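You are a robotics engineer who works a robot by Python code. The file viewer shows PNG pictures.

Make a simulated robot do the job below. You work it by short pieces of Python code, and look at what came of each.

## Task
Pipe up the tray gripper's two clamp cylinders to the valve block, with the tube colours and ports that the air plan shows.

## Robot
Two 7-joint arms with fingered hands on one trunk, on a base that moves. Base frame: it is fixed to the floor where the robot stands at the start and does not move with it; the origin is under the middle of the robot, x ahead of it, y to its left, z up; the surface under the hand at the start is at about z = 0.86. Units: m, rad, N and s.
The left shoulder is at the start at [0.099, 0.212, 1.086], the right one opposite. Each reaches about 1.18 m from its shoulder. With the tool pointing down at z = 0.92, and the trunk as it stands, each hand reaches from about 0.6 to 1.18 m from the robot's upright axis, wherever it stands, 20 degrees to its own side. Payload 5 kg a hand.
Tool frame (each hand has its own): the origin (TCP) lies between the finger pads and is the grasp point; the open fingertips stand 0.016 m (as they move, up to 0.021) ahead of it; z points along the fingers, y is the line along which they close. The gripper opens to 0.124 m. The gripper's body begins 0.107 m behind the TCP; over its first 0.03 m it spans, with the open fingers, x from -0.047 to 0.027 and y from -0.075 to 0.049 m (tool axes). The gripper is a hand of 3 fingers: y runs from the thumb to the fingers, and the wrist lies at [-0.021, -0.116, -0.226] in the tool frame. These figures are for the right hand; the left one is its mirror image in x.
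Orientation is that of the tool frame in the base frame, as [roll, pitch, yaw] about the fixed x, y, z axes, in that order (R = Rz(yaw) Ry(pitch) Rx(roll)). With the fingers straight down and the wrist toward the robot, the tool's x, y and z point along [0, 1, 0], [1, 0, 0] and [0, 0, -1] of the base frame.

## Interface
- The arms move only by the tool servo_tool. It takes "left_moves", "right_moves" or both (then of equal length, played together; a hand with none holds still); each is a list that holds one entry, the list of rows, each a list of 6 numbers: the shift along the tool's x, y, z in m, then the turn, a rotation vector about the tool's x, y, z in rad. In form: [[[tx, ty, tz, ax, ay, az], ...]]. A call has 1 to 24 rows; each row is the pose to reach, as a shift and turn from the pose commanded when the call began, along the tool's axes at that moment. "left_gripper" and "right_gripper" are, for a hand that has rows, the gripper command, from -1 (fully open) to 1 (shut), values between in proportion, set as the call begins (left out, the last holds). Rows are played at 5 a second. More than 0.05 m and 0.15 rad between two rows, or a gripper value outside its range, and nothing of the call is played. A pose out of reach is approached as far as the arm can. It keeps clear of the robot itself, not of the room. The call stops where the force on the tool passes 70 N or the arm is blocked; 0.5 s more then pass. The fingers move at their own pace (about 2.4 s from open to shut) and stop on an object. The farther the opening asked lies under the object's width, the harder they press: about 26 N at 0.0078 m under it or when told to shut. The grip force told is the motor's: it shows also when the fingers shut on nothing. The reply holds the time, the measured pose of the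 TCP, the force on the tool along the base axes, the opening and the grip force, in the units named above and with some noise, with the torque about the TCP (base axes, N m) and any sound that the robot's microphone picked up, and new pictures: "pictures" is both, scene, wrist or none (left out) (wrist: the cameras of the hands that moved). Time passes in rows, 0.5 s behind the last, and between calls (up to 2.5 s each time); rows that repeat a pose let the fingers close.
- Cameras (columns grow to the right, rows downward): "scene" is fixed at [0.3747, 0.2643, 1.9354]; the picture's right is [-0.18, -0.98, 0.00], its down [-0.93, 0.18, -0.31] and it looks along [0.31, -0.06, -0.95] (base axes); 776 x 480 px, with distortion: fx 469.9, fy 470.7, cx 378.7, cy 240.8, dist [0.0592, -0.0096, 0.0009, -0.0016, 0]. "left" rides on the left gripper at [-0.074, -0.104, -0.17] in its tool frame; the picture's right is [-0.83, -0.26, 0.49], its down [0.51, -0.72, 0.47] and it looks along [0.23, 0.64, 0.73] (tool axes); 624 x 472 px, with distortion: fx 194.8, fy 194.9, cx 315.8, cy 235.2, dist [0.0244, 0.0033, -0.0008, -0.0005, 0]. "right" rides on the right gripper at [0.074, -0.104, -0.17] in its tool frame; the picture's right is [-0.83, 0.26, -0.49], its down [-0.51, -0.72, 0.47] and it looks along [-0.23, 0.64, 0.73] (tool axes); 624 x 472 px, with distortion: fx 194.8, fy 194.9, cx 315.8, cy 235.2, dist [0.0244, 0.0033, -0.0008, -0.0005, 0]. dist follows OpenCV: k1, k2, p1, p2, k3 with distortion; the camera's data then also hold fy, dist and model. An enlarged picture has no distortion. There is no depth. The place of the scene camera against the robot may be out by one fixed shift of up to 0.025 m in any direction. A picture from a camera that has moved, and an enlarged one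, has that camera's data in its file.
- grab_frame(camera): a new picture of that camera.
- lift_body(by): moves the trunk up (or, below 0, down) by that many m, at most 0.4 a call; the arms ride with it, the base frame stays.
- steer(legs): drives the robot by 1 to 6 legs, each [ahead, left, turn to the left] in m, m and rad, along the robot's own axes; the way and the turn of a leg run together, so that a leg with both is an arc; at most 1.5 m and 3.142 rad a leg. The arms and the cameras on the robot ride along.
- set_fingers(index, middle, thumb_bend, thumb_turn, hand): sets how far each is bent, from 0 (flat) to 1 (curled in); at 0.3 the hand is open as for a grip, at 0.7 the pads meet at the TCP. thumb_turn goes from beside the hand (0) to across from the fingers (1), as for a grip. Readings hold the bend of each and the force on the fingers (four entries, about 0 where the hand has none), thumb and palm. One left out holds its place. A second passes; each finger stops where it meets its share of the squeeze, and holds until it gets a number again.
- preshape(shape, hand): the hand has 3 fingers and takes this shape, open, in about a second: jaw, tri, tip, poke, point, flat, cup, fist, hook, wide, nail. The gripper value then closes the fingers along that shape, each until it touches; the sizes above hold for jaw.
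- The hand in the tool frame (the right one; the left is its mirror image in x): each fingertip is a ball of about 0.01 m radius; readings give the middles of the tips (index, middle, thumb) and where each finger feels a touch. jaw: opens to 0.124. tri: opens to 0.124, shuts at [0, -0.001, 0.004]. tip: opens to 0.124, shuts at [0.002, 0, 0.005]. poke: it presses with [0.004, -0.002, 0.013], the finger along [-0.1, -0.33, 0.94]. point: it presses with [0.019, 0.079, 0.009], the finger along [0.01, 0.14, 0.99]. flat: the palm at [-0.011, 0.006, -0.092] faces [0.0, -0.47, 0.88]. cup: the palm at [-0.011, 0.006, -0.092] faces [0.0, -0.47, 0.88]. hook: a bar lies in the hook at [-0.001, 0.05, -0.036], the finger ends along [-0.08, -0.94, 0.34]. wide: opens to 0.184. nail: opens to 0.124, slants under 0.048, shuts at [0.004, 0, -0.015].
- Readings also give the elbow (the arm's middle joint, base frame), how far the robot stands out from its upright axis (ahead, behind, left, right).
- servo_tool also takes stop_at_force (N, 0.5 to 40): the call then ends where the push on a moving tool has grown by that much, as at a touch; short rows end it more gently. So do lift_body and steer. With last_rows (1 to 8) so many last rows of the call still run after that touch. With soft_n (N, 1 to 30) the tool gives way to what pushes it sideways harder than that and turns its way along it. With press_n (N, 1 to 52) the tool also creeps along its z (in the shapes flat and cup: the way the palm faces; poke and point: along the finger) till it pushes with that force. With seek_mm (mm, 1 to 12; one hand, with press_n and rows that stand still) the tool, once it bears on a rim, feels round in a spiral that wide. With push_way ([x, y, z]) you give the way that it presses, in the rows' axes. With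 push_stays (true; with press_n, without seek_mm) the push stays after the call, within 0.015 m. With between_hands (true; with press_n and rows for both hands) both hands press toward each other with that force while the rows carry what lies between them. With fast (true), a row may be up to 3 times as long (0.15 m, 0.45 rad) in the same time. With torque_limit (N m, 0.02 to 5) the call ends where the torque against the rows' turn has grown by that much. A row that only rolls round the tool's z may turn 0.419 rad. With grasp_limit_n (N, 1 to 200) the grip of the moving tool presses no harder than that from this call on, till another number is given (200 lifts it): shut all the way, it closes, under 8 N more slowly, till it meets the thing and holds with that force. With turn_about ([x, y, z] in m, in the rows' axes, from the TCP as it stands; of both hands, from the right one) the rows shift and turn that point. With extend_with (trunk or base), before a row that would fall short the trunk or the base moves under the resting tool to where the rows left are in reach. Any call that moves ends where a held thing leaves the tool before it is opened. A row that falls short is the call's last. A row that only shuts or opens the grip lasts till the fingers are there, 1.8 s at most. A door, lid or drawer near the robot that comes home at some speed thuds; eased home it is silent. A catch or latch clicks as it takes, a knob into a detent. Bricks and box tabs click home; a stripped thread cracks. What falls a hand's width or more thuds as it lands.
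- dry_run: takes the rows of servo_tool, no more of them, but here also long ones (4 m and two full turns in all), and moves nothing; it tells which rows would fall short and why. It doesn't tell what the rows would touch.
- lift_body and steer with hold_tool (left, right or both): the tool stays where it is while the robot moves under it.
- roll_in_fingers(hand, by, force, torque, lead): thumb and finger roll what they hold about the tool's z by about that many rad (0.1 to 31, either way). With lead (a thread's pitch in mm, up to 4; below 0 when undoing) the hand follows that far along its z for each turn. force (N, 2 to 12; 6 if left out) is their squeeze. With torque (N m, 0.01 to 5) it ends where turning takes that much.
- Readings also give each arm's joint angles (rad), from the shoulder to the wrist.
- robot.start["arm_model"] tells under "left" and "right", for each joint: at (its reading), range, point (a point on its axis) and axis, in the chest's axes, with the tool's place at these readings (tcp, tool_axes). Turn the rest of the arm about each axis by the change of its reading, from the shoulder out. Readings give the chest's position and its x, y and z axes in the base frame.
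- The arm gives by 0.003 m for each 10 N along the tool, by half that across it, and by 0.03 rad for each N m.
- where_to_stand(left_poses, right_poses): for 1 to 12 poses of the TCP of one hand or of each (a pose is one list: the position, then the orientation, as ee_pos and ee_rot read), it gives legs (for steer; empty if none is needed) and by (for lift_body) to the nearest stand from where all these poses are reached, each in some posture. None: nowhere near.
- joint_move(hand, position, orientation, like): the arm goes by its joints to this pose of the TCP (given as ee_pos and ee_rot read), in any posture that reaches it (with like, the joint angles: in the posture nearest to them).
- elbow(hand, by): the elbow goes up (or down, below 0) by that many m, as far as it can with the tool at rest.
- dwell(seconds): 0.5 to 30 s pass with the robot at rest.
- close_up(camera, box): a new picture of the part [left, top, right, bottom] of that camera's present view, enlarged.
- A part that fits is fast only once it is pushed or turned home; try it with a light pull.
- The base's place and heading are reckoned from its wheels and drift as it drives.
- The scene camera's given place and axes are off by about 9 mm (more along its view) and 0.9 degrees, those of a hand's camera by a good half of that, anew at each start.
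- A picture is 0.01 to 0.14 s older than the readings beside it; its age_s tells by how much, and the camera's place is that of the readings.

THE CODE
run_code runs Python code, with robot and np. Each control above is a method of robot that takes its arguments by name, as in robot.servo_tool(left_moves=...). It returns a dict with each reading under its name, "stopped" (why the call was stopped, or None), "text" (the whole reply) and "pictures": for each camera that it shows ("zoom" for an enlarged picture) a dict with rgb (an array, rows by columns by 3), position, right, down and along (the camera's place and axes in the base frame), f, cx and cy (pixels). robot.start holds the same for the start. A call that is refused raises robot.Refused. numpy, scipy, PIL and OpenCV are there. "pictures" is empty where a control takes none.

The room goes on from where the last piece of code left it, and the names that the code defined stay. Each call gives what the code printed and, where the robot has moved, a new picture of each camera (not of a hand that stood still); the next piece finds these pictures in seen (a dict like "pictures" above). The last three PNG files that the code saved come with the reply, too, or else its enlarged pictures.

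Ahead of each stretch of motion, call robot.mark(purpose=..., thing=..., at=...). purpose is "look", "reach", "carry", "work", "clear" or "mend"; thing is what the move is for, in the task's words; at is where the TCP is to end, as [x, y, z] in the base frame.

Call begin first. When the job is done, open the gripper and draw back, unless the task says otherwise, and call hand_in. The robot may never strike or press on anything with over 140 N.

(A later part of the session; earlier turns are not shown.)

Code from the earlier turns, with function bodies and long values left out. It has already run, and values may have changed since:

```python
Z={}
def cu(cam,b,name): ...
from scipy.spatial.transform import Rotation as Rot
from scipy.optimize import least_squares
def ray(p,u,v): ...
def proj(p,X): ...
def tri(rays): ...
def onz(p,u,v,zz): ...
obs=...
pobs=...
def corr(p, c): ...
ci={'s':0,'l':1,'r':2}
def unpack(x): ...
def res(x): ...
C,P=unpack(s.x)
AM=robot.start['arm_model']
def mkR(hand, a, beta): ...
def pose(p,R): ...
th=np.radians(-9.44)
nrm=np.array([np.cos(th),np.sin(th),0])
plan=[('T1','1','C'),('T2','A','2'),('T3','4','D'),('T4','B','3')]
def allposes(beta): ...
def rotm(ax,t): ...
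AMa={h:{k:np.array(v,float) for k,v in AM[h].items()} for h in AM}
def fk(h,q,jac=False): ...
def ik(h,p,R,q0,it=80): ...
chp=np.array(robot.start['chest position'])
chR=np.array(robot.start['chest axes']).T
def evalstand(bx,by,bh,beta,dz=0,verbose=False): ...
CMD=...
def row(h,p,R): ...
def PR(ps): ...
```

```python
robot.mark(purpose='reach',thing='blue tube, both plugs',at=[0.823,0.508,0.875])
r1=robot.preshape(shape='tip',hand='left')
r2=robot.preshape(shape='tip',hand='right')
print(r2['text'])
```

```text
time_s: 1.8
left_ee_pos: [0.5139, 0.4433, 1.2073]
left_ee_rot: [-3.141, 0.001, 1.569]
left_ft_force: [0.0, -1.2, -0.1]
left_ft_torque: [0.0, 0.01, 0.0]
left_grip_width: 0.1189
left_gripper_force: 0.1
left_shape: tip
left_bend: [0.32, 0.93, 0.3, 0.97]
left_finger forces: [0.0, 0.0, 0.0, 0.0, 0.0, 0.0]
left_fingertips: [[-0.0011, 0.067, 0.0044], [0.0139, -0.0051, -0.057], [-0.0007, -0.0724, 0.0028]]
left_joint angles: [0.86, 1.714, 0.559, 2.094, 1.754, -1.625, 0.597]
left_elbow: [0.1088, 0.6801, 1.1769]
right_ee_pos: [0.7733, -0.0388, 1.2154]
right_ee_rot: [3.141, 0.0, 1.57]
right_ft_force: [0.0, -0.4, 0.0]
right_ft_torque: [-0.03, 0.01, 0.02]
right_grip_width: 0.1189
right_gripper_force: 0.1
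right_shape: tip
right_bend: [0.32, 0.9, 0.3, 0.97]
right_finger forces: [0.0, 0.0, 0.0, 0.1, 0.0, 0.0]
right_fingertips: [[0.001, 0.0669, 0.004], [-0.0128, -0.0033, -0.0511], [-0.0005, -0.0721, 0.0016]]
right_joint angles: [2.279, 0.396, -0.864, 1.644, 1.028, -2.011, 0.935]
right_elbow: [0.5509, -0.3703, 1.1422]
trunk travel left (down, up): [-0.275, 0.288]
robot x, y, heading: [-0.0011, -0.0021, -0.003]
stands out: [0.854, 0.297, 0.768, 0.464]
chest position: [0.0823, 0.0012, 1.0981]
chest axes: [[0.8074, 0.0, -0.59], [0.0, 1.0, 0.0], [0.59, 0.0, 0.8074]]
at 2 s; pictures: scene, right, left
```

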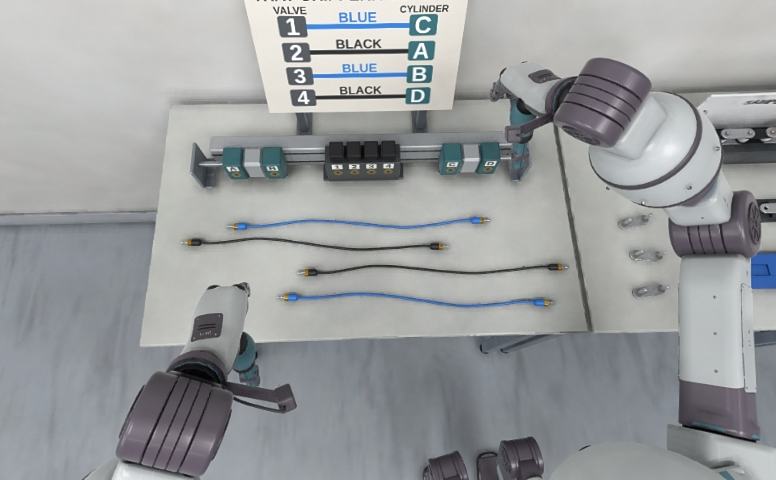

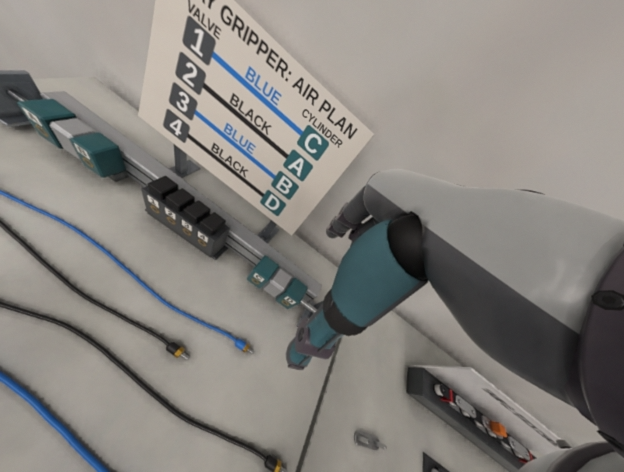

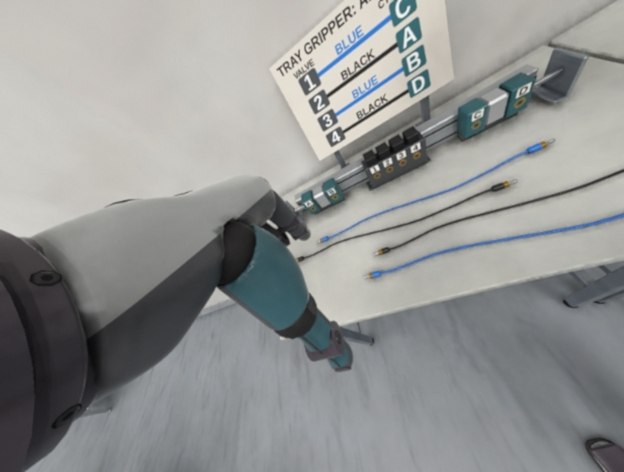

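```python
from scipy.spatial.transform import Slerp
from scipy.interpolate import PchipInterpolator, CubicSpline
UP=np.array([0,0,1.]);BETA=np.radians(30)
LAST=r2
def meas(h,r=None):
    r=r or LAST
    return np.array(r[h+'_ee_pos']),Rot.from_euler('xyz',r[h+'_ee_rot']).as_matrix()
def gv(w): return float(np.clip(1-w/0.062,-1,1))
def brief(r,hs=('left','right')):
    print('t',r['time_s'],'stopped:',r['stopped'])
    for h in hs:
        print(' ',h,r[h+'_ee_pos'],r[h+'_ee_rot'],'F',r[h+'_ft_force'],'T',r[h+'_ft_torque'],'w',r[h+'_grip_width'],'gf',r[h+'_gripper_force'],'ff',r[h+'_finger forces'],'tips',r[h+'_fingertips'][0],r[h+'_fingertips'][2])
        p,R=meas(h,r);print('    vs cmd',(p-CMD[h][0]),Rot.from_matrix(R@CMD[h][1].T).as_rotvec(),'q',r[h+'_joint angles'])
    std=('time_s','left_','right_','trunk travel','robot x','stands out','chest ')
    for l in r['text'].split('\n'):
        if not l.startswith(std) or 'touch' in l or 'mean' in l: print('  >',l)
def path(h,wps,n,ease=True):
    ps=[CMD[h][0]]+[np.array(w[0],float) for w in wps];Rs=[CMD[h][1]]+[w[1] for w in wps]
    seg=[max(np.linalg.norm(ps[i+1]-ps[i]),0.3*np.linalg.norm(Rot.from_matrix(Rs[i].T@Rs[i+1]).as_rotvec()),1e-5) for i in range(len(wps))]
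    t=np.r_[0,np.cumsum(seg)];t/=t[-1]
    s=np.arange(1,n+1)/n
    if ease: s=0.45*s+0.55*(3*s**2-2*s**3)
    s=np.clip(s,0,1)
    pp=PchipInterpolator(t,np.array(ps))(s);RR=Slerp(t,Rot.from_matrix(np.array(Rs)))(s).as_matrix()
    return list(zip(pp,RR))
def steps(h,tr):
    a=[CMD[h]]+list(tr)
    return max(np.linalg.norm(a[i+1][0]-a[i][0]) for i in range(len(tr))),max(np.linalg.norm(Rot.from_matrix(a[i][1].T@a[i+1][1]).as_rotvec()) for i in range(len(tr)))
def play(trs,grip=None,dry=False,show=True,**kw):
    global LAST
    args={}
    for h,tr in trs.items():
        args[h+'_moves']=[[row(h,p,R) for p,R in tr]]
    if dry:
        print({h:np.round(steps(h,tr),3) for h,tr in trs.items()});r=robot.dry_run(**args);print(r['text'][:700]);return r
    for h,g in (grip or {}).items(): args[h+'_gripper']=g
    r=robot.servo_tool(**args,**kw);LAST=r
    for h,tr in trs.items():
        CMD[h]=(np.array(tr[-1][0]),tr[-1][1])
    if show: brief(r,tuple(trs))
    if r['stopped'] or any(k in kw for k in('press_n','soft_n')):
        for h in trs: CMD[h]=meas(h,r)
    return r
def plug(k):
    a=P[k+'_tip']-P[k+'_bk'];a[2]=0;a/=np.linalg.norm(a);return P[k+'_bk'].copy(),a
trs={}
for h,k in(('left','T1L'),('right','T1R')):
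    b,a=plug(k);R=mkR(h,a,BETA);g=b+0.014*a-R@np.array([0,0,0.004])
    trs[h]=path(h,[(g+UP*0.05,R)],14);print(h,g)
play(trs,dry=True)
robot.mark(purpose='reach',thing='blue tube, both plugs',at=list(map(float,trs['left'][-1][0]-UP*0.05)))
r=play(trs,grip={'left':gv(0.03),'right':gv(0.03)})
```

```text
left [0.8227 0.506  0.8756]
right [ 0.7314 -0.0494  0.8756]
{'left': array([0.038, 0.05 ]), 'right': array([0.027, 0.05 ])}
every row is in reach
left fingertips at the last pose, as now bent (base frame): [[0.889, 0.496, 0.922], [0.814, 0.49, 0.982], [0.752, 0.52, 0.924]]
right fingertips at the last pose, as now bent (base frame): [[0.797, -0.064, 0.922], [0.73, -0.036, 0.977], [0.661, -0.038, 0.925]]
t 5.2 stopped: None
  left [0.8241, 0.5079, 0.9251] [3.142, -0.523, 1.403] F [0.1, -0.5, 0.6] T [-0.02, -0.02, -0.01] w 0.0274 gf 0.1 ff [0.0, 0.1, 0.0, 0.0, 0.1, 0.1] tips [-0.002, 0.0244, 0.0047] [-0.0003, -0.0259, 0.0038]
    vs cmd [ 0.0014  0.0019 -0.0005] [-0.0005  0.0004  0.0036] q [-0.065, 2.196, 0.454, 1.773, 1.117, -0.808, 0.628]
  right [0.7313, -0.0491, 0.9292] [-3.138, 0.526, 1.388] F [-0.1, -0.4, -0.4] T [-0.03, 0.01, -0.02] w 0.0274 gf 0.0 ff [0.0, 0.0, 0.0, 0.0, 0.0, 0.0] tips [0.0026, 0.0239, 0.0041] [0.0001, -0.0261, 0.0042]
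    vs cmd [-0.0001  0.0003  0.0036] [-0.0018  0.0035 -0.0005] q [2.538, 0.379, -1.855, 1.869, 1.178, -1.817, 1.414]
  > left joints allow a turn about the tool's z of: [3.142, -2.618]
  > right joints allow a turn about the tool's z of: [1.745, -3.491]
at 5 s; pictures: scene, right, left
```

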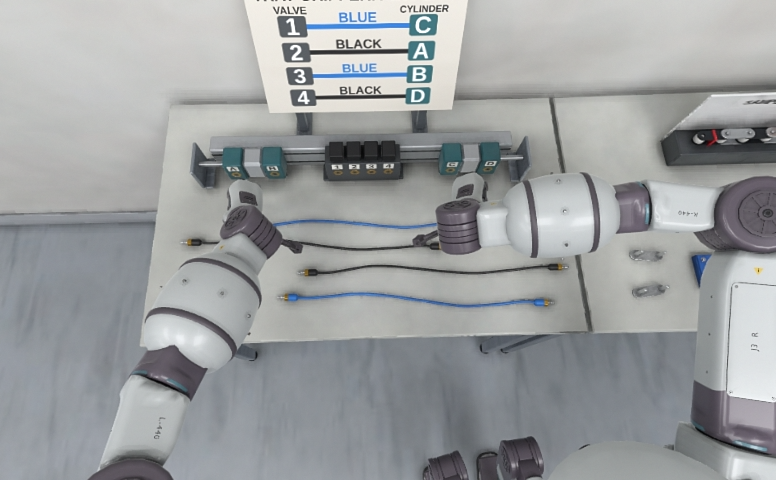

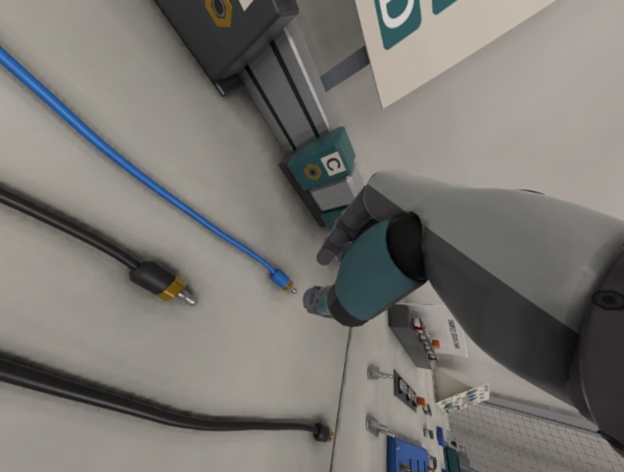

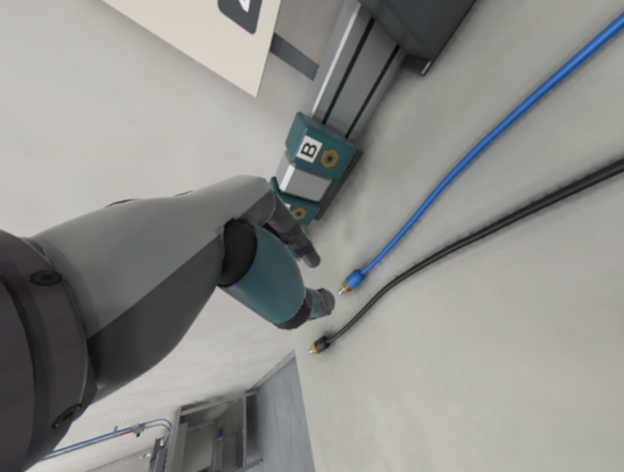

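```python
def cuv(cam,X,half,name):
    p=robot.grab_frame(camera=cam)['pictures'][cam]
    u,v=proj(p,X)[0];H,W=p['rgb'].shape[:2];hw=half;hh=half*H/W
    u=np.clip(u,hw,W-hw);v=np.clip(v,hh,H-hh)
    return cu(cam,[int(u-hw),int(v-hh),int(u+hw),int(v+hh)],name)
cu('left',[290,235,400,318],'l2p');cu('right',[250,235,360,318],'r2p')
cu('left',[270,125,380,230],'l2AB')
r=robot.grab_frame(camera='left');LAST=r if 'left_ee_pos' in r else LAST;brief(LAST)
```

```text
t 5.2 stopped: None
  left [0.8241, 0.5079, 0.9251] [3.142, -0.523, 1.403] F [0.1, -0.5, 0.6] T [-0.02, -0.02, -0.01] w 0.0274 gf 0.1 ff [0.0, 0.1, 0.0, 0.0, 0.1, 0.1] tips [-0.002, 0.0244, 0.0047] [-0.0003, -0.0259, 0.0038]
    vs cmd [ 0.0014  0.0019 -0.0005] [-0.0005  0.0004  0.0036] q [-0.065, 2.196, 0.454, 1.773, 1.117, -0.808, 0.628]
  right [0.7313, -0.0491, 0.9292] [-3.138, 0.526, 1.388] F [-0.1, -0.4, -0.4] T [-0.03, 0.01, -0.02] w 0.0274 gf 0.0 ff [0.0, 0.0, 0.0, 0.0, 0.0, 0.0] tips [0.0026, 0.0239, 0.0041] [0.0001, -0.0261, 0.0042]
    vs cmd [-0.0001  0.0003  0.0036] [-0.0018  0.0035 -0.0005] q [2.538, 0.379, -1.855, 1.869, 1.178, -1.817, 1.414]
  > left joints allow a turn about the tool's z of: [3.142, -2.618]
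  > right joints allow a turn about the tool's z of: [1.745, -3.491]
at 5 s; pictures: l2p.png, r2p.png, l2AB.png
```

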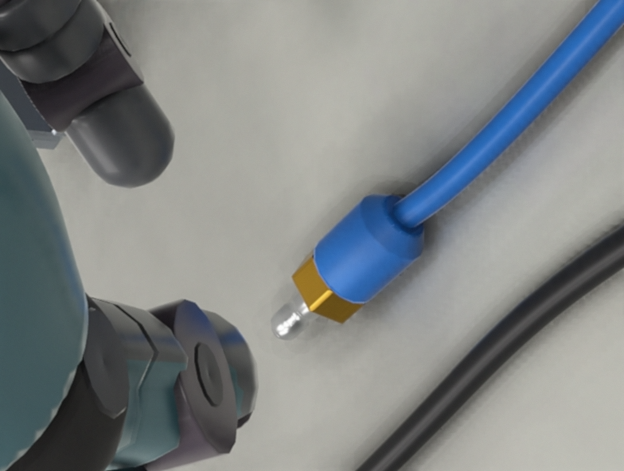

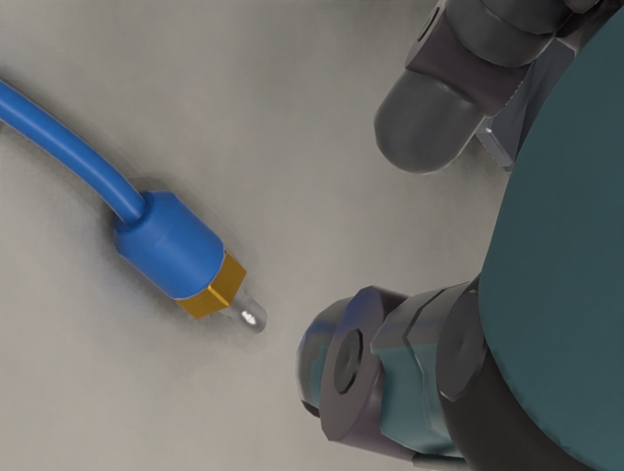

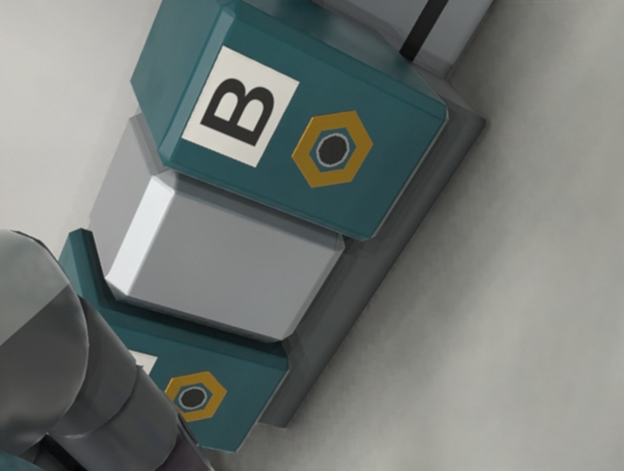

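```python
cu('right',[265,130,375,213],'r2C');cu('right',[170,0,280,83],'r2V');cu('right',[110,240,220,323],'r2T2')
```

```text
at 5 s; pictures: r2C.png, r2V.png, r2T2.png
```

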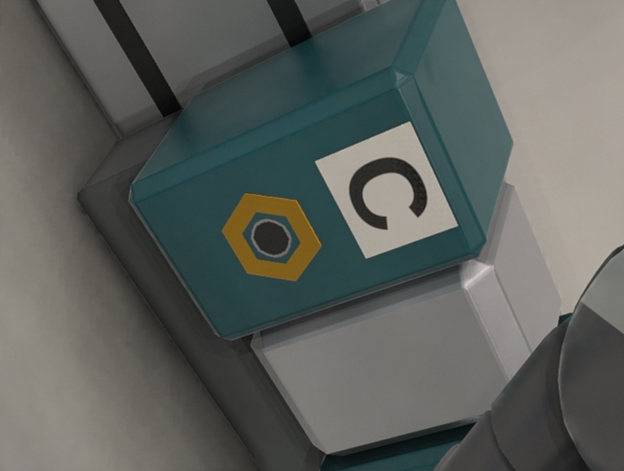

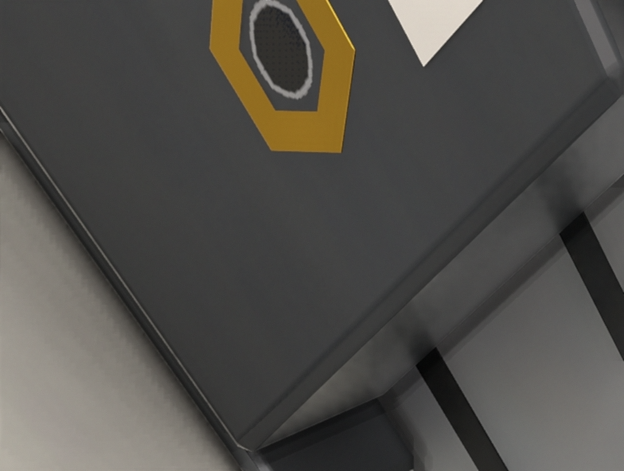

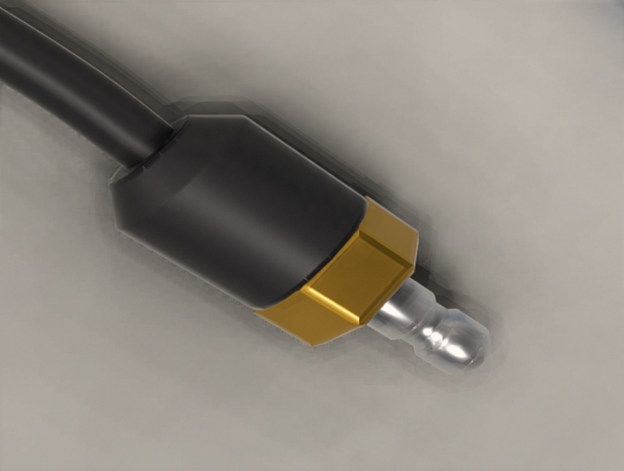

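```python
r=robot.grab_frame(camera='right');print(r.keys());print(r['text'])
for n in('l2p','r2p','r2C'):print(n,Z[n]['position'],Z[n]['f'],Z[n]['age_s'])
for h in('left','right'):
    p,R=meas(h);print(h,R.T@(seen[h]['position']-p) if h in seen else None, R.T@(Z[h[0]+'2p']['position']-p), R.T@Z[h[0]+'2p']['along'])
    p,R=meas(h,robot.start);q=robot.start['pictures'][h];print('  start',R.T@(q['position']-p),R.T@q['along'],R.T@q['right'])
```

```text
dict_keys(['stopped', 'text', 'taken', 'pictures'])
taken
l2p [0.6985 0.3783 1.0384] 1109.0 0.021
r2p [0.6576 0.1163 1.0386] 1107.4 0.043
r2C [0.6576 0.1163 1.0386] 1108.2 0.043
left [-0.0723 -0.1023 -0.1724] [-0.0723 -0.1023 -0.1724] [0.2291 0.6407 0.7327]
  start [-0.0744 -0.1031 -0.1704] [0.2344 0.6415 0.7305] [-0.8294 -0.26    0.4945]
right [ 0.0741 -0.1031 -0.1692] [ 0.0741 -0.1031 -0.1692] [-0.2298  0.6407  0.7327]
  start [ 0.0736 -0.1022 -0.1714] [-0.2328  0.6405  0.7319] [-0.8292  0.2625 -0.4934]
at 5 s; pictures: none, as the robot has not moved
```

```python
def camR(q):
    Rc=np.stack([q['right'],q['down'],q['along']],1);U,_,Vt=np.linalg.svd(Rc);return U@Vt
for h in('left','right'):
    q=Z[h[0]+'2p'];q0=robot.start['pictures'][h]
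    for nm,(p,R),qq in(('start',meas(h,robot.start),q0),('meas',meas(h),q),('cmd',CMD[h],q)):
        print(h,nm,R.T@(qq['position']-p),Rot.from_matrix(R.T@camR(qq)).as_rotvec())
    for nm,rr,qq in(('fk0',robot.start,q0),('fk',LAST,q)):
        cp=np.array(rr['chest position']);cR=np.array(rr['chest axes']).T
        p,R=fk(h,rr[h+'_joint angles']);p=cR@p+cp;R=cR@R
        print(h,nm,R.T@(qq['position']-p),Rot.from_matrix(R.T@camR(qq)).as_rotvec(),p-meas(h,rr)[0])
print(LAST['text'])
```

```text
left start [-0.0744 -0.1031 -0.1704] [-0.5588 -0.8531 -2.5161]
left meas [-0.0723 -0.1023 -0.1724] [-0.5518 -0.8509 -2.5136]
left cmd [-0.0708 -0.1007 -0.1712] [-0.552  -0.8482 -2.5171]
left fk0 [-0.0752 -0.1024 -0.1697] [-0.5571 -0.8539 -2.5132] [-0.0009  0.0011  0.0006]
left fk [-0.0739 -0.1023 -0.1716] [-0.5547 -0.851  -2.5168] [0.0003 0.0006 0.0013]
right start [ 0.0736 -0.1022 -0.1714] [-0.5565  0.8508  2.5154]
right meas [ 0.0741 -0.1031 -0.1692] [-0.5514  0.8528  2.5177]
right cmd [ 0.0728 -0.1029 -0.1726] [-0.5527  0.8482  2.5164]
right fk0 [ 0.0741 -0.1026 -0.1707] [-0.5552  0.8524  2.5142] [ 0.0002 -0.0008  0.0006]
right fk [ 0.0732 -0.1025 -0.1695] [-0.5551  0.8511  2.5178] [-0.0003  0.0011 -0.0012]
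time_s: 5.2
left_ee_pos: [0.8241, 0.5079, 0.9251]
left_ee_rot: [3.142, -0.523, 1.403]
left_ft_force: [0.1, -0.5, 0.6]
left_ft_torque: [-0.02, -0.02, -0.01]
left_grip_width: 0.0274
left_gripper_force: 0.1
left_shape: tip
left_bend: [0.6, 0.93, 0.61, 1.0]
left_finger forces: [0.0, 0.1, 0.0, 0.0, 0.1, 0.1]
left_fingertips: [[-0.002, 0.0244, 0.0047], [0.0122, -0.0042, -0.0561], [-0.0003, -0.0259, 0.0038]]
left_joint angles: [-0.065, 2.196, 0.454, 1.773, 1.117, -0.808, 0.628]
left_elbow: [0.3106, 0.5928, 1.2906]
right_ee_pos: [0.7313, -0.0491, 0.9292]
right_ee_rot: [-3.138, 0.526, 1.388]
right_ft_force: [-0.1, -0.4, -0.4]
right_ft_torque: [-0.03, 0.01, -0.02]
right_grip_width: 0.0274
right_gripper_force: 0.0
right_shape: tip
right_bend: [0.6, 0.93, 0.61, 1.0]
right_finger forces: [0.0, 0.0, 0.0, 0.0, 0.0, 0.0]
right_fingertips: [[0.0026, 0.0239, 0.0041], [-0.0131, -0.0035, -0.056], [0.0001, -0.0261, 0.0042]]
right_joint angles: [2.538, 0.379, -1.855, 1.869, 1.178, -1.817, 1.414]
right_elbow: [0.5338, -0.3581, 1.2289]
left joints allow a turn about the tool's z of: [3.142, -2.618]
right joints allow a turn about the tool's z of: [1.745, -3.491]
trunk travel left (down, up): [-0.275, 0.288]
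robot x, y, heading: [-0.001, -0.0021, -0.003]
stands out: [0.878, 0.297, 0.685, 0.435]
chest position: [0.0826, 0.0013, 1.0981]
chest axes: [[0.8073, -0.0001, -0.5902], [0.0001, 1.0, -0.0001], [0.5902, 0.0, 0.8073]]
at 5 s; pictures: none, as the robot has not moved
```

```python
SHOT={}  # zoom name -> (camera, shot id, ee pose)
for n in Z:
    h={'s':'scene','l':'left','r':'right'}[n[0]]
    if h=='scene':SHOT[n]=(h,'s',None)
    elif n[1]=='2':SHOT[n]=(h,h+'2',meas(h))
    else:SHOT[n]=(h,h+'0',meas(h,robot.start))
OB=[]  # (feature, zoom, u, v, sigma)
for k,o in obs.items():
    for n,u,v in o:OB.append((k,n,u,v,1.0))
for k,d in pobs.items():
    for f,o in d.items():
        for n,u,v in o:OB.append((k+'_'+f,n,u,v,2.0 if n[0]=='s' else 3.5))
OB+=[('B','l2AB',332,149,1),('A','l2AB',192,398,1),('C','r2C',271,237,1),('4','r2V',281,48,2),
('T1L_bk','l2p',404,215,3),('T1L_ball','l2p',287,324,2),('T1R_bk','r2p',134,212,3),('T1R_ball','r2p',252,318,2),('T2R_bk','r2T2',150,152,5),('T2R_ball','r2T2',462,341,4)]
FT=[('l2p',np.array(LAST['left_fingertips'][0]),127,141),('r2p',np.array(LAST['right_fingertips'][0]),422,125)]
SP={'A':.30,'B':.21,'1':.06,'2':.02,'3':-.02,'4':-.06,'C':-.21,'D':-.30}
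TN={'left':(np.array([-0.0735,-0.1027,-0.171]),Rot.from_rotvec([-0.555,-0.852,-2.515]).as_matrix()),'right':(np.array([0.0738,-0.1027,-0.1705]),Rot.from_rotvec([-0.554,0.852,2.5165]).as_matrix())}
def basecam(n,mode):
    h,sid,ee=SHOT[n]
    if h=='scene' or mode==2:return Z[n]
    q=dict(Z[n]);p,R=ee;q['position']=p+R@TN[h][0];Rc=R@TN[h][1];q['right'],q['down'],q['along']=Rc.T;return q
def BA(mode,shot_sig=(0.0005,0.001),ft=True):
    pk=sorted({o[0][:3] for o in OB if o[0][0]=='T'});sids=sorted({SHOT[o[1]][1] for o in OB}-{'s'})
    BC={n:basecam(n,mode) for n in {o[1] for o in OB}|{f[0] for f in FT}}
    def un(x):
        C=x[:18].reshape(3,6);rig=x[18:22];zt,Lb,Lt=x[22:25];F={}
        u=np.array([-np.sin(rig[3]),np.cos(rig[3]),0])
        for k,s in SP.items():F[k]=rig[:3]+s*u
        for i,k in enumerate(pk):
            px,py,t=x[25+3*i:28+3*i];b=np.array([px,py,zt]);a=np.array([np.cos(t),np.sin(t),0])
            F[k+'_bk']=b;F[k+'_br']=b+Lb*a;F[k+'_tip']=b+Lt*a;F[k+'_ball']=b+(Lt-0.003)*a
        S=dict(zip(sids,x[25+3*len(pk):].reshape(-1,6)));S['s']=np.zeros(6)
        return C,rig,F,S
    def rs(x):
        C,rig,F,S=un(x);cam={n:corr(BC[n],C[ci[n[0]]]+S.get(SHOT[n][1],0)) for n in BC};r=[]
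        for k,n,u,v,sg in OB:r+=list((proj(cam[n],F[k])[0]-[u,v])/sg)
        if ft:
            for n,t,u,v in FT:
                p,R=SHOT[n][2];r+=list((proj(cam[n],p+R@t)[0]-[u,v])/(3 if mode==1 else 6))
        r+=list(C[0,:3]/0.013)+list(C[0,3:]/0.009)
        for j in(1,2):r+=list(C[j,:3]/0.003)+list(C[j,3:]/0.005)
        for k in sids:r+=list(S[k][:3]/shot_sig[0])+list(S[k][3:]/shot_sig[1])
        return np.array(r)
    x0=np.r_[np.zeros(18),0.8868,0.1988,0.9188,th,0.872,0.027,0.047,np.concatenate([[*plug(k)[0][:2],np.arctan2(plug(k)[1][1],plug(k)[1][0])] for k in pk]),np.zeros(6*len(sids))]
    s=least_squares(rs,x0);C,rig,F,S=un(s.x)
    sd=np.sqrt(np.diag(np.linalg.inv(s.jac.T@s.jac)))
    print('mode',mode,'cost',round(s.cost,2),'max',np.abs(s.fun).max().round(2),'rig',rig,'sd',sd[18:23],'zt,Lb,Lt',s.x[22:25]);print(C)
    return C,rig,F,S
for mode in(1,2):
  for ft in (False,True):
    C_,rig_,F_,S_=BA(mode,ft=ft);print(F_['T1L_bk'],F_['T1L_tip'],F_['T1R_bk'],F_['T1R_tip'])
```

```text
mode 1 cost 15.01 max 1.72 rig [ 0.8862  0.2021  0.9164 -0.1661] sd [0.002  0.0012 0.0013 0.0028 0.0014] zt,Lb,Lt [0.8692 0.0267 0.0472]
[[-0.0095 -0.0047  0.0004  0.0027  0.0113  0.0068]
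 [-0.0029  0.0027  0.0007  0.0015 -0.0055  0.0015]
 [-0.0018  0.0009  0.0017 -0.0005 -0.0086 -0.0007]]
[0.8206 0.4981 0.8692] [0.8288 0.5446 0.8692] [ 0.7322 -0.0349  0.8692] [ 0.7242 -0.0815  0.8692]
mode 1 cost 18.67 max 1.65 rig [ 0.8871  0.1995  0.9153 -0.1676] sd [0.0006 0.0005 0.0006 0.0017 0.0009] zt,Lb,Lt [0.8683 0.0267 0.0472]
[[-0.008  -0.0055  0.002   0.0028  0.0119  0.0082]
 [-0.0015 -0.0003  0.0014  0.0001 -0.0044  0.0032]
 [-0.0009  0.0018  0.0038 -0.0018 -0.0083 -0.0002]]
[0.822  0.4954 0.8683] [0.8302 0.5418 0.8683] [ 0.7326 -0.0373  0.8683] [ 0.7246 -0.0838  0.8683]
mode 2 cost 14.47 max 1.99 rig [ 0.8866  0.1999  0.9157 -0.1658] sd [0.002  0.0012 0.0013 0.0028 0.0014] zt,Lb,Lt [0.8685 0.0267 0.0472]
[[-0.0073 -0.0055  0.0012  0.0025  0.0113  0.0066]
 [-0.001   0.0017  0.0007  0.0023 -0.0036  0.002 ]
 [-0.0001  0.0013  0.0032 -0.0015 -0.01   -0.0007]]
[0.821  0.4961 0.8685] [0.8291 0.5426 0.8685] [ 0.7326 -0.037   0.8685] [ 0.7246 -0.0836  0.8685]
mode 2 cost 15.02 max 1.95 rig [ 0.8871  0.1991  0.9153 -0.1664] sd [0.001  0.0008 0.0009 0.0022 0.0011] zt,Lb,Lt [0.8682 0.0267 0.0472]
[[-0.0069 -0.0059  0.0018  0.0025  0.0115  0.0072]
 [-0.0007  0.0006  0.0011  0.002  -0.0032  0.0026]
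 [ 0.0002  0.0014  0.004  -0.0019 -0.0098 -0.0004]]
[0.8216 0.4953 0.8682] [0.8298 0.5418 0.8682] [ 0.7329 -0.0377  0.8682] [ 0.7248 -0.0842  0.8682]
at 5 s; pictures: none, as the robot has not moved
```

```python
C,rig,F,S=BA(1)
P.update(F);th=rig[3];nrm=np.array([np.cos(th),np.sin(th),0]);uu=np.array([-np.sin(th),np.cos(th),0])
def cam(n): return corr(basecam(n,1),C[ci[n[0]]]+S.get(SHOT[n][1],0))
b,a=plug('T1L');g=b+0.013*a
for u,v in[(375,468),(440,400),(500,340),(560,290),(620,245)]:
    X=onz(cam('l2p'),u,v,0.863);print((X-g)@a,(X-g)@np.cross(UP,a))
# plug diameter
q=cam('r2T2');b2,a2=plug('T2R')
for u,v in[(300,150),(190,270)]:
    o,d=ray(q,u,v);nn=np.cross(d,a2);nn/=np.linalg.norm(nn);print('r',(o-b2)@nn)
for u,v in[(435,290),(385,338),(470,315),(430,365)]:
    o,d=ray(q,u,v);nn=np.cross(d,a2);nn/=np.linalg.norm(nn);print('nip r',(o-b2)@nn)
for u,v in[(368,197),(418,230),(245,115)]:
    o,d=ray(q,u,v);t=np.linalg.lstsq(np.stack([a2,-d],1),o-b2,rcond=None)[0];print('station',t[0])
```

```text
mode 1 cost 18.67 max 1.65 rig [ 0.8871  0.1995  0.9153 -0.1676] sd [0.0006 0.0005 0.0006 0.0017 0.0009] zt,Lb,Lt [0.8683 0.0267 0.0472]
[[-0.008  -0.0055  0.002   0.0028  0.0119  0.0082]
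 [-0.0015 -0.0003  0.0014  0.0001 -0.0044  0.0032]
 [-0.0009  0.0018  0.0038 -0.0018 -0.0083 -0.0002]]
0.026900851465770554 0.035247069177684415
0.002888745061889486 0.03210614998076565
-0.01691843316173342 0.029888906203171545
-0.03397738529155436 0.029286679101098625
-0.049069498367518144 0.029416070477910203
r -0.008247117939735423
r 0.00826783489175951
nip r -0.0033995240780933275
nip r 0.004201277008226245
nip r -0.003138858212346198
nip r 0.004230510324187328
station 0.02130608688487536
station 0.028986912821444104
station 0.004094106100243277
at 5 s; pictures: none, as the robot has not moved
```

```python
PIN={'left':np.array([-0.001,-0.0008,0.0045]),'right':np.array([0.0013,-0.001,0.0045])}
def grasp_pose(h,k,zc=0.870,st=0.013,side=0):
    b,a=plug(k);R=mkR(h,a,BETA);g=b+st*a+side*R[:,1];g[2]=zc
    return g-R@PIN[h],R
def rel(h,p,R):
    # command that brings the measured pose to (p,R)
    pm,Rm=meas(h);pc,Rc=CMD[h]
    return pc+(p-pm),R@Rm.T@Rc
G={'left':grasp_pose('left','T1L',0.8700,side=0.001),'right':grasp_pose('right','T1R',0.8700)}
trs={}
for h in G:
    p,R=rel(h,*G[h]);trs[h]=path(h,[(p+UP*0.025,R),(p,R)],6)
robot.mark(purpose='reach',thing='blue tube, both plugs',at=list(map(float,G['left'][0])))
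r=play(trs,grip={'left':gv(0.0235)})
for h in G:print(h,meas(h)[0]-G[h][0])
cu('left',[280,235,380,310],'l3p');cu('right',[255,235,355,310],'r3p')
```

```text
t 6.8 stopped: None
  left [0.8249, 0.5059, 0.8783] [3.139, -0.524, 1.394] F [0.1, 0.3, 3.1] T [-0.02, -0.05, -0.01] w 0.0217 gf 0.1 ff [2.9, 0.0, 0.1, 0.1, 0.0, 0.0] tips [-0.0017, 0.0217, 0.0056] [0.0005, -0.0223, 0.0037]
    vs cmd [0.0005 0.0014 0.0034] [-0.0005 -0.0018  0.0001] q [-0.147, 2.192, 0.456, 1.78, 1.009, -0.773, 0.724]
  right [0.7301, -0.0494, 0.877] [3.133, 0.526, 1.397] F [-1.2, -1.2, 11.7] T [-0.07, -0.05, -0.12] w 0.0283 gf 0.0 ff [6.9, 0.0, 0.0, 0.1, 4.0, 0.1] tips [0.0014, 0.025, 0.0053] [0.0001, -0.0261, 0.0042]
    vs cmd [-0.0016  0.0001  0.0061] [-0.0055 -0.0034  0.0013] q [2.48, 0.374, -1.901, 1.883, 1.108, -1.784, 1.457]
  > left_touch: [[-0.0056, 0.0244, 0.0172], -, -]
  > right_touch: [[0.005, 0.0259, 0.0157], -, [0.0044, -0.0305, 0.0171]]
  > left joints allow a turn about the tool's z of: [3.316, -2.443]
  > right joints allow a turn about the tool's z of: [1.745, -3.84]
left [-0.0009 -0.0006  0.0039]
right [-0.0015 -0.0002  0.0025]
at 7 s; pictures: scene, right, left, l3p.png, r3p.png
```

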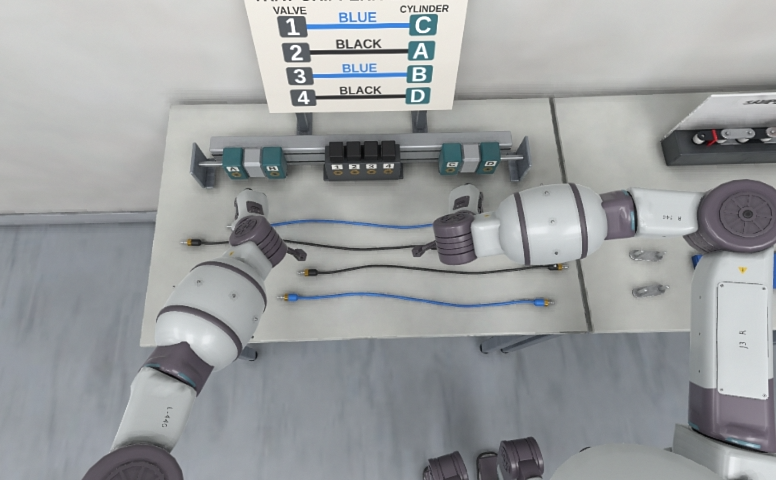

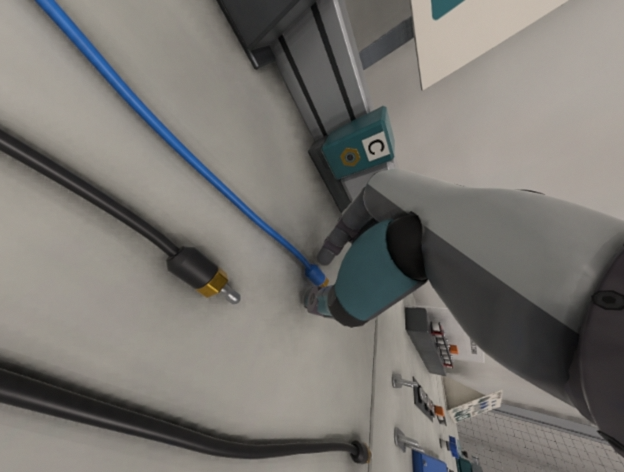

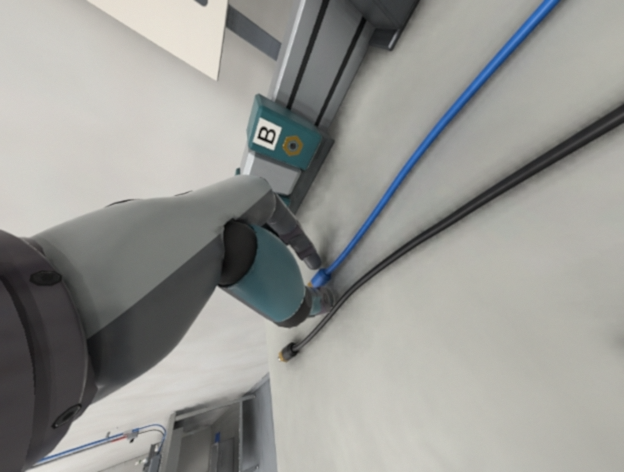

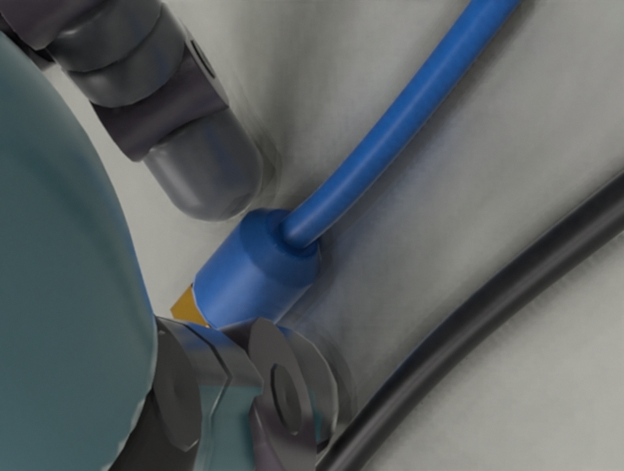

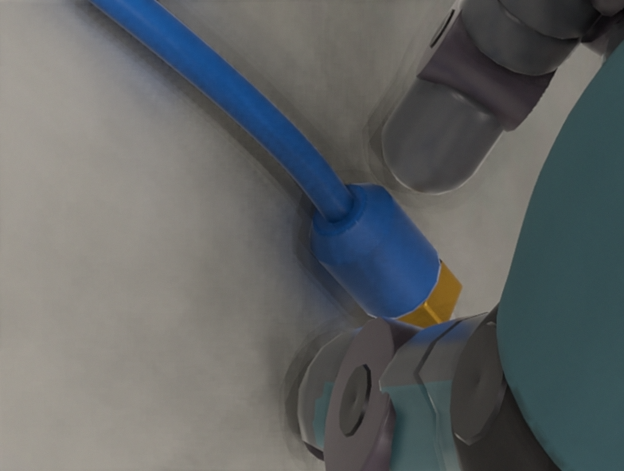

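```python
trs={'left':[(CMD['left'][0],CMD['left'][1])]*2,'right':[(CMD['right'][0]+UP*0.0022,CMD['right'][1])]*2}
r=play(trs,grip={'left':1,'right':1})
cu('left',[280,235,380,310],'l4p');cu('right',[255,235,355,310],'r4p')
```

```text
t 7.8 stopped: None
  left [0.8256, 0.5039, 0.8786] [3.138, -0.524, 1.392] F [1.2, 0.2, 3.9] T [0.01, -0.08, -0.02] w 0.0059 gf 25.9 ff [7.6, 0.0, 0.0, 0.1, 4.1, 0.0] tips [-0.0019, 0.0144, 0.006] [0.0001, -0.0163, 0.0043]
    vs cmd [ 0.0012 -0.0006  0.0037] [-0.0007 -0.0027 -0.0024] q [-0.145, 2.192, 0.457, 1.78, 1.007, -0.773, 0.724]
  right [0.7332, -0.05, 0.878] [3.129, 0.525, 1.397] F [2.1, -0.9, 7.2] T [-0.08, -0.16, -0.03] w 0.0045 gf 8.8 ff [8.8, 0.0, 0.0, 0.1, 1.6, 0.0] tips [0.0016, 0.0172, 0.0072] [-0.0009, -0.0153, 0.0045]
    vs cmd [ 0.0015 -0.0005  0.0049] [-0.0051 -0.007   0.0033] q [2.482, 0.374, -1.899, 1.883, 1.107, -1.784, 1.456]
  > left_touch: [[-0.0044, 0.0122, 0.0124], -, [-0.0019, -0.0066, 0.0065]]
  > right_touch: [[0.0052, 0.0199, 0.0156], -, [0.0009, -0.0065, 0.0069]]
  > left joints allow a turn about the tool's z of: [3.316, -2.443]
  > right joints allow a turn about the tool's z of: [1.745, -3.84]
at 8 s; pictures: scene, right, left, l4p.png, r4p.png
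```

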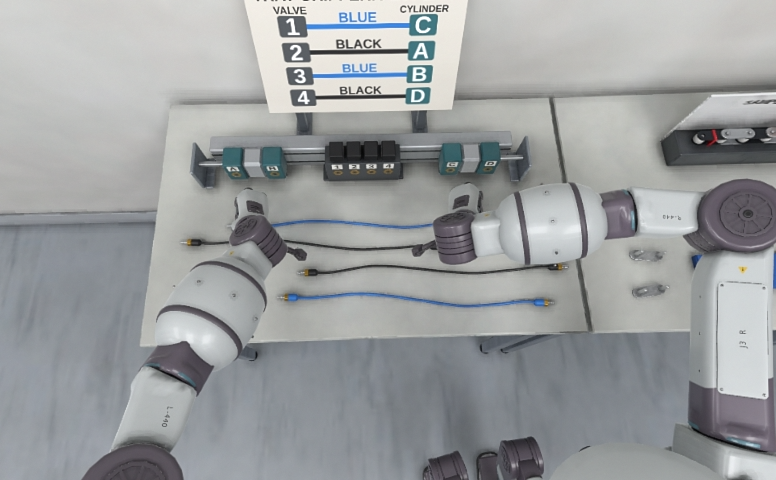

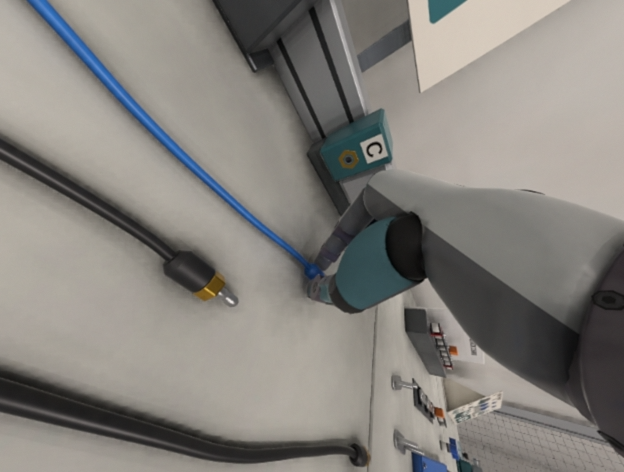

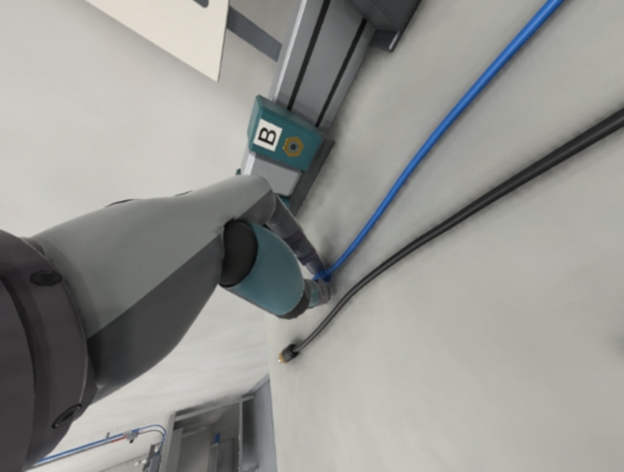

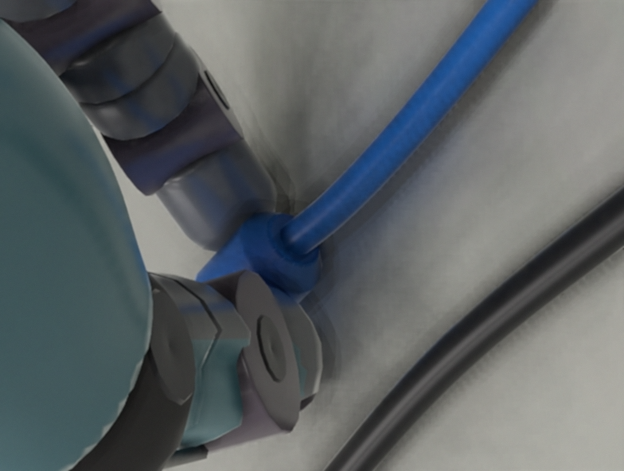

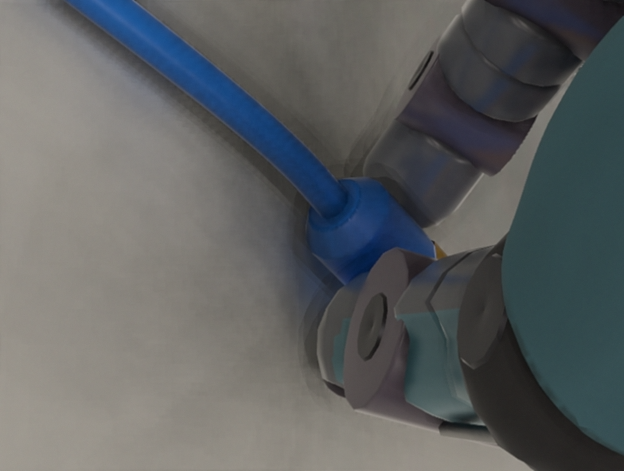

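```python
robot.mark(purpose='carry',thing='blue tube to valve port 1 and cylinder port C',at=list(map(float,P['1']-0.04*nrm)))
trs={h:[(CMD[h][0]+UP*d,CMD[h][1]) for d in(0.002,0.007,0.015,0.023,0.028)] for h in CMD}
r=play(trs)
cu('left',[280,235,380,310],'l5p');cu('right',[255,235,355,310],'r5p')
```

```text
t 9.4 stopped: None
  left [0.8243, 0.5062, 0.9027] [-3.138, -0.521, 1.39] F [-0.5, -0.8, 0.2] T [0.04, -0.02, -0.02] w 0.0052 gf 12.1 ff [10.8, 0.0, 0.0, 0.0, 11.5, 0.0] tips [-0.0029, 0.0142, 0.0067] [-0.0001, -0.0146, 0.0039]
    vs cmd [-0.0001  0.0017 -0.0002] [-0.0025  0.004  -0.0008] q [-0.091, 2.192, 0.452, 1.782, 1.072, -0.792, 0.665]
  right [0.7302, -0.0504, 0.9023] [-3.139, 0.525, 1.404] F [-0.7, 1.0, -0.6] T [-0.02, -0.01, -0.02] w 0.0041 gf 11.4 ff [10.8, 0.0, 0.0, 0.0, 11.7, 0.0] tips [0.003, 0.0148, 0.0053] [-0.0009, -0.0141, 0.0041]
    vs cmd [-0.0015 -0.0009  0.0012] [-0.0028  0.0059  0.0028] q [2.524, 0.379, -1.881, 1.887, 1.15, -1.792, 1.433]
  > left_touch: [[-0.0025, 0.007, 0.0072], -, [-0.0024, -0.0079, 0.0055]]
  > right_touch: [[0.0021, 0.0075, 0.0084], -, [0.0023, -0.0064, 0.0062]]
  > left joints allow a turn about the tool's z of: [3.316, -2.443]
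  > right joints allow a turn about the tool's z of: [1.92, -3.665]
at 9 s; pictures: scene, right, left, l5p.png, r5p.png
```

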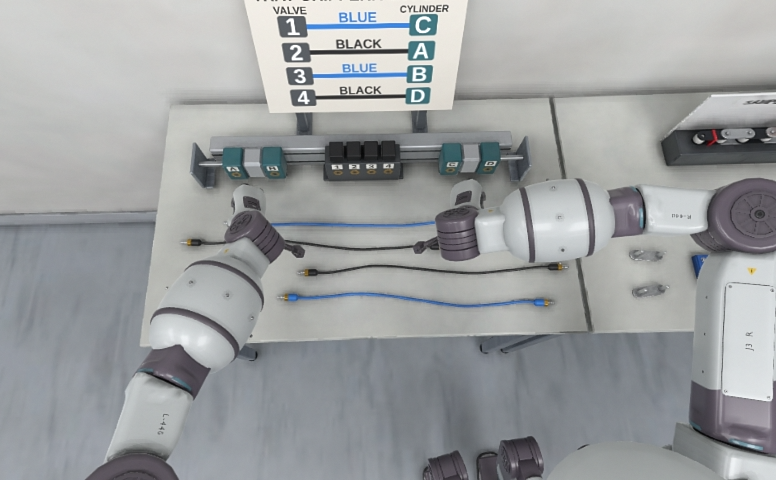

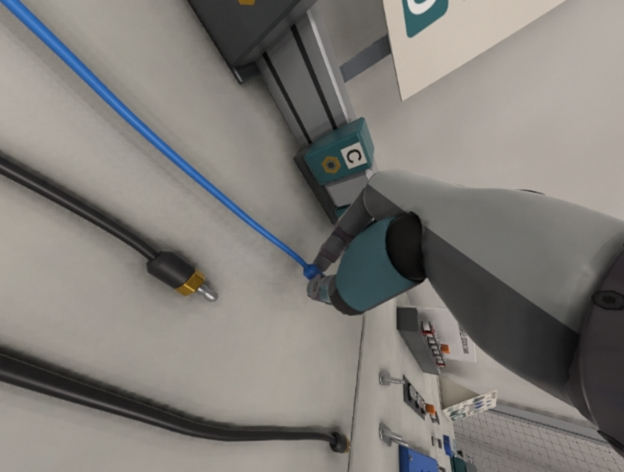

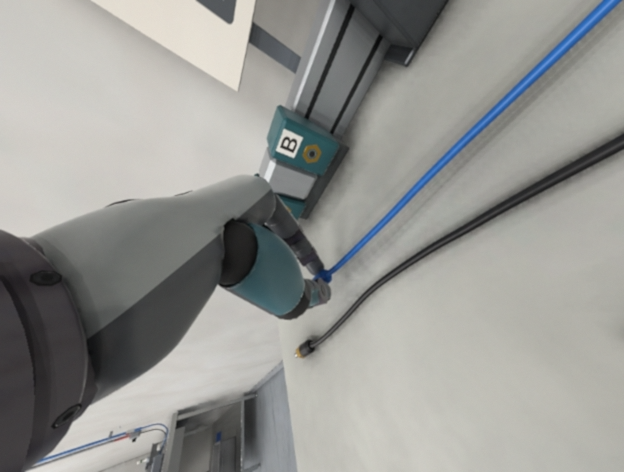

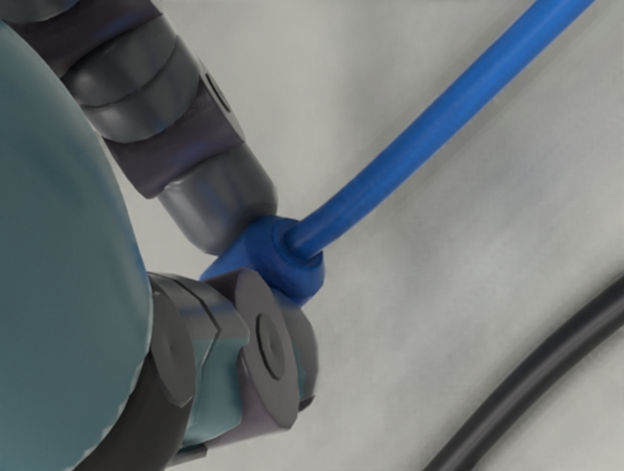

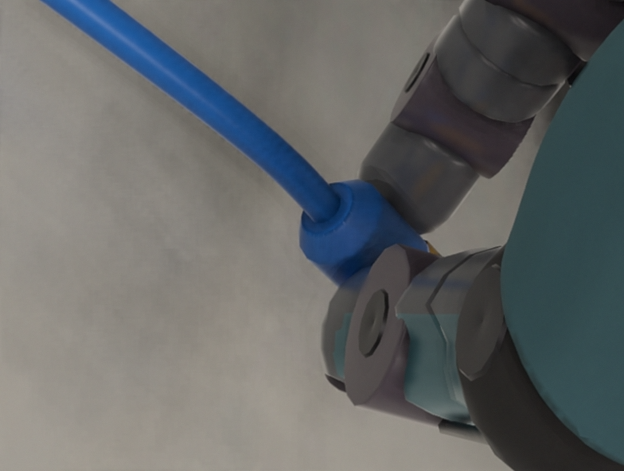

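```python
def carry_tr(h,pend,Rend,n,hump=0.0,zlead=1.0,lag=1.25):
    p0,R0=CMD[h];s=np.arange(1,n+1)/n;s=0.45*s+0.55*(3*s**2-2*s**3);s=np.clip(s,0,1)
    RR=Slerp([0,1],Rot.from_matrix([R0,Rend]))(s).as_matrix();out=[]
    for si,R in zip(s,RR):
        p=p0+(pend-p0)*si**lag;p[2]=p0[2]+(pend[2]-p0[2])*(1-(1-si)**zlead)+hump*np.sin(np.pi*si)
        out.append((p,R))
    return out
trs={}
for h,pt in(('left','1'),('right','C')):
    R=mkR(h,nrm,BETA);trs[h]=carry_tr(h,P[pt]-0.085*nrm+UP*0.085,R,17,zlead=2.0)
play(trs,dry=True)
r=play(trs)
```

```text
{'left': array([0.02 , 0.117]), 'right': array([0.011, 0.118])}
every row is in reach
left fingertips at the last pose, as now bent (base frame): [[0.811, 0.259, 0.994], [0.79, 0.28, 1.068], [0.818, 0.288, 0.997]]
right fingertips at the last pose, as now bent (base frame): [[0.771, 0.02, 0.994], [0.744, 0.007, 1.069], [0.768, -0.009, 0.997]]
t 12.1 stopped: stopped in row 12 (left hand): the held thing left the tool; the commanded pose is now the measured one
  left [0.8193, 0.382, 0.9874] [3.139, -0.53, 0.447] F [0.1, 0.1, 1.0] T [-0.05, -0.01, -0.05] w 0.0 gf 13.6 ff [0.1, 0.1, 0.0, 0.0, 0.0, 0.0] tips [-0.0036, 0.0086, 0.0057] [0.0013, -0.01, 0.0032]
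    vs cmd [ 0.006   0.1092 -0.0129] [-0.0013 -0.0068  0.6133] q [-0.079, 2.063, 0.679, 1.775, 1.963, -0.6, -0.84]
  right [0.7492, -0.0188, 0.9884] [3.14, 0.535, 2.357] F [0.2, 0.7, 1.0] T [-0.05, 0.0, -0.06] w 0.004 gf 25.9 ff [23.9, 0.0, 0.0, 0.0, 23.9, 0.0] tips [0.0036, 0.0142, 0.0062] [-0.0003, -0.0122, 0.0028]
    vs cmd [-0.0191 -0.0254 -0.0119] [-0.0041 -0.0109 -0.6162] q [2.609, 0.616, -1.791, 2.046, 1.068, -1.199, 0.618]
  > right_touch: [[0.0038, 0.0083, 0.0079], -, [0.0027, -0.0068, 0.0069]]
  > left joints allow a turn about the tool's z of: [2.618, -0.175]
  > right joints allow a turn about the tool's z of: [2.443, -3.491]
  > heard: thud
  > stopped in row 12 (left hand): the held thing left the tool; the commanded pose is now the measured one
at 12 s; pictures: scene, right, left
```

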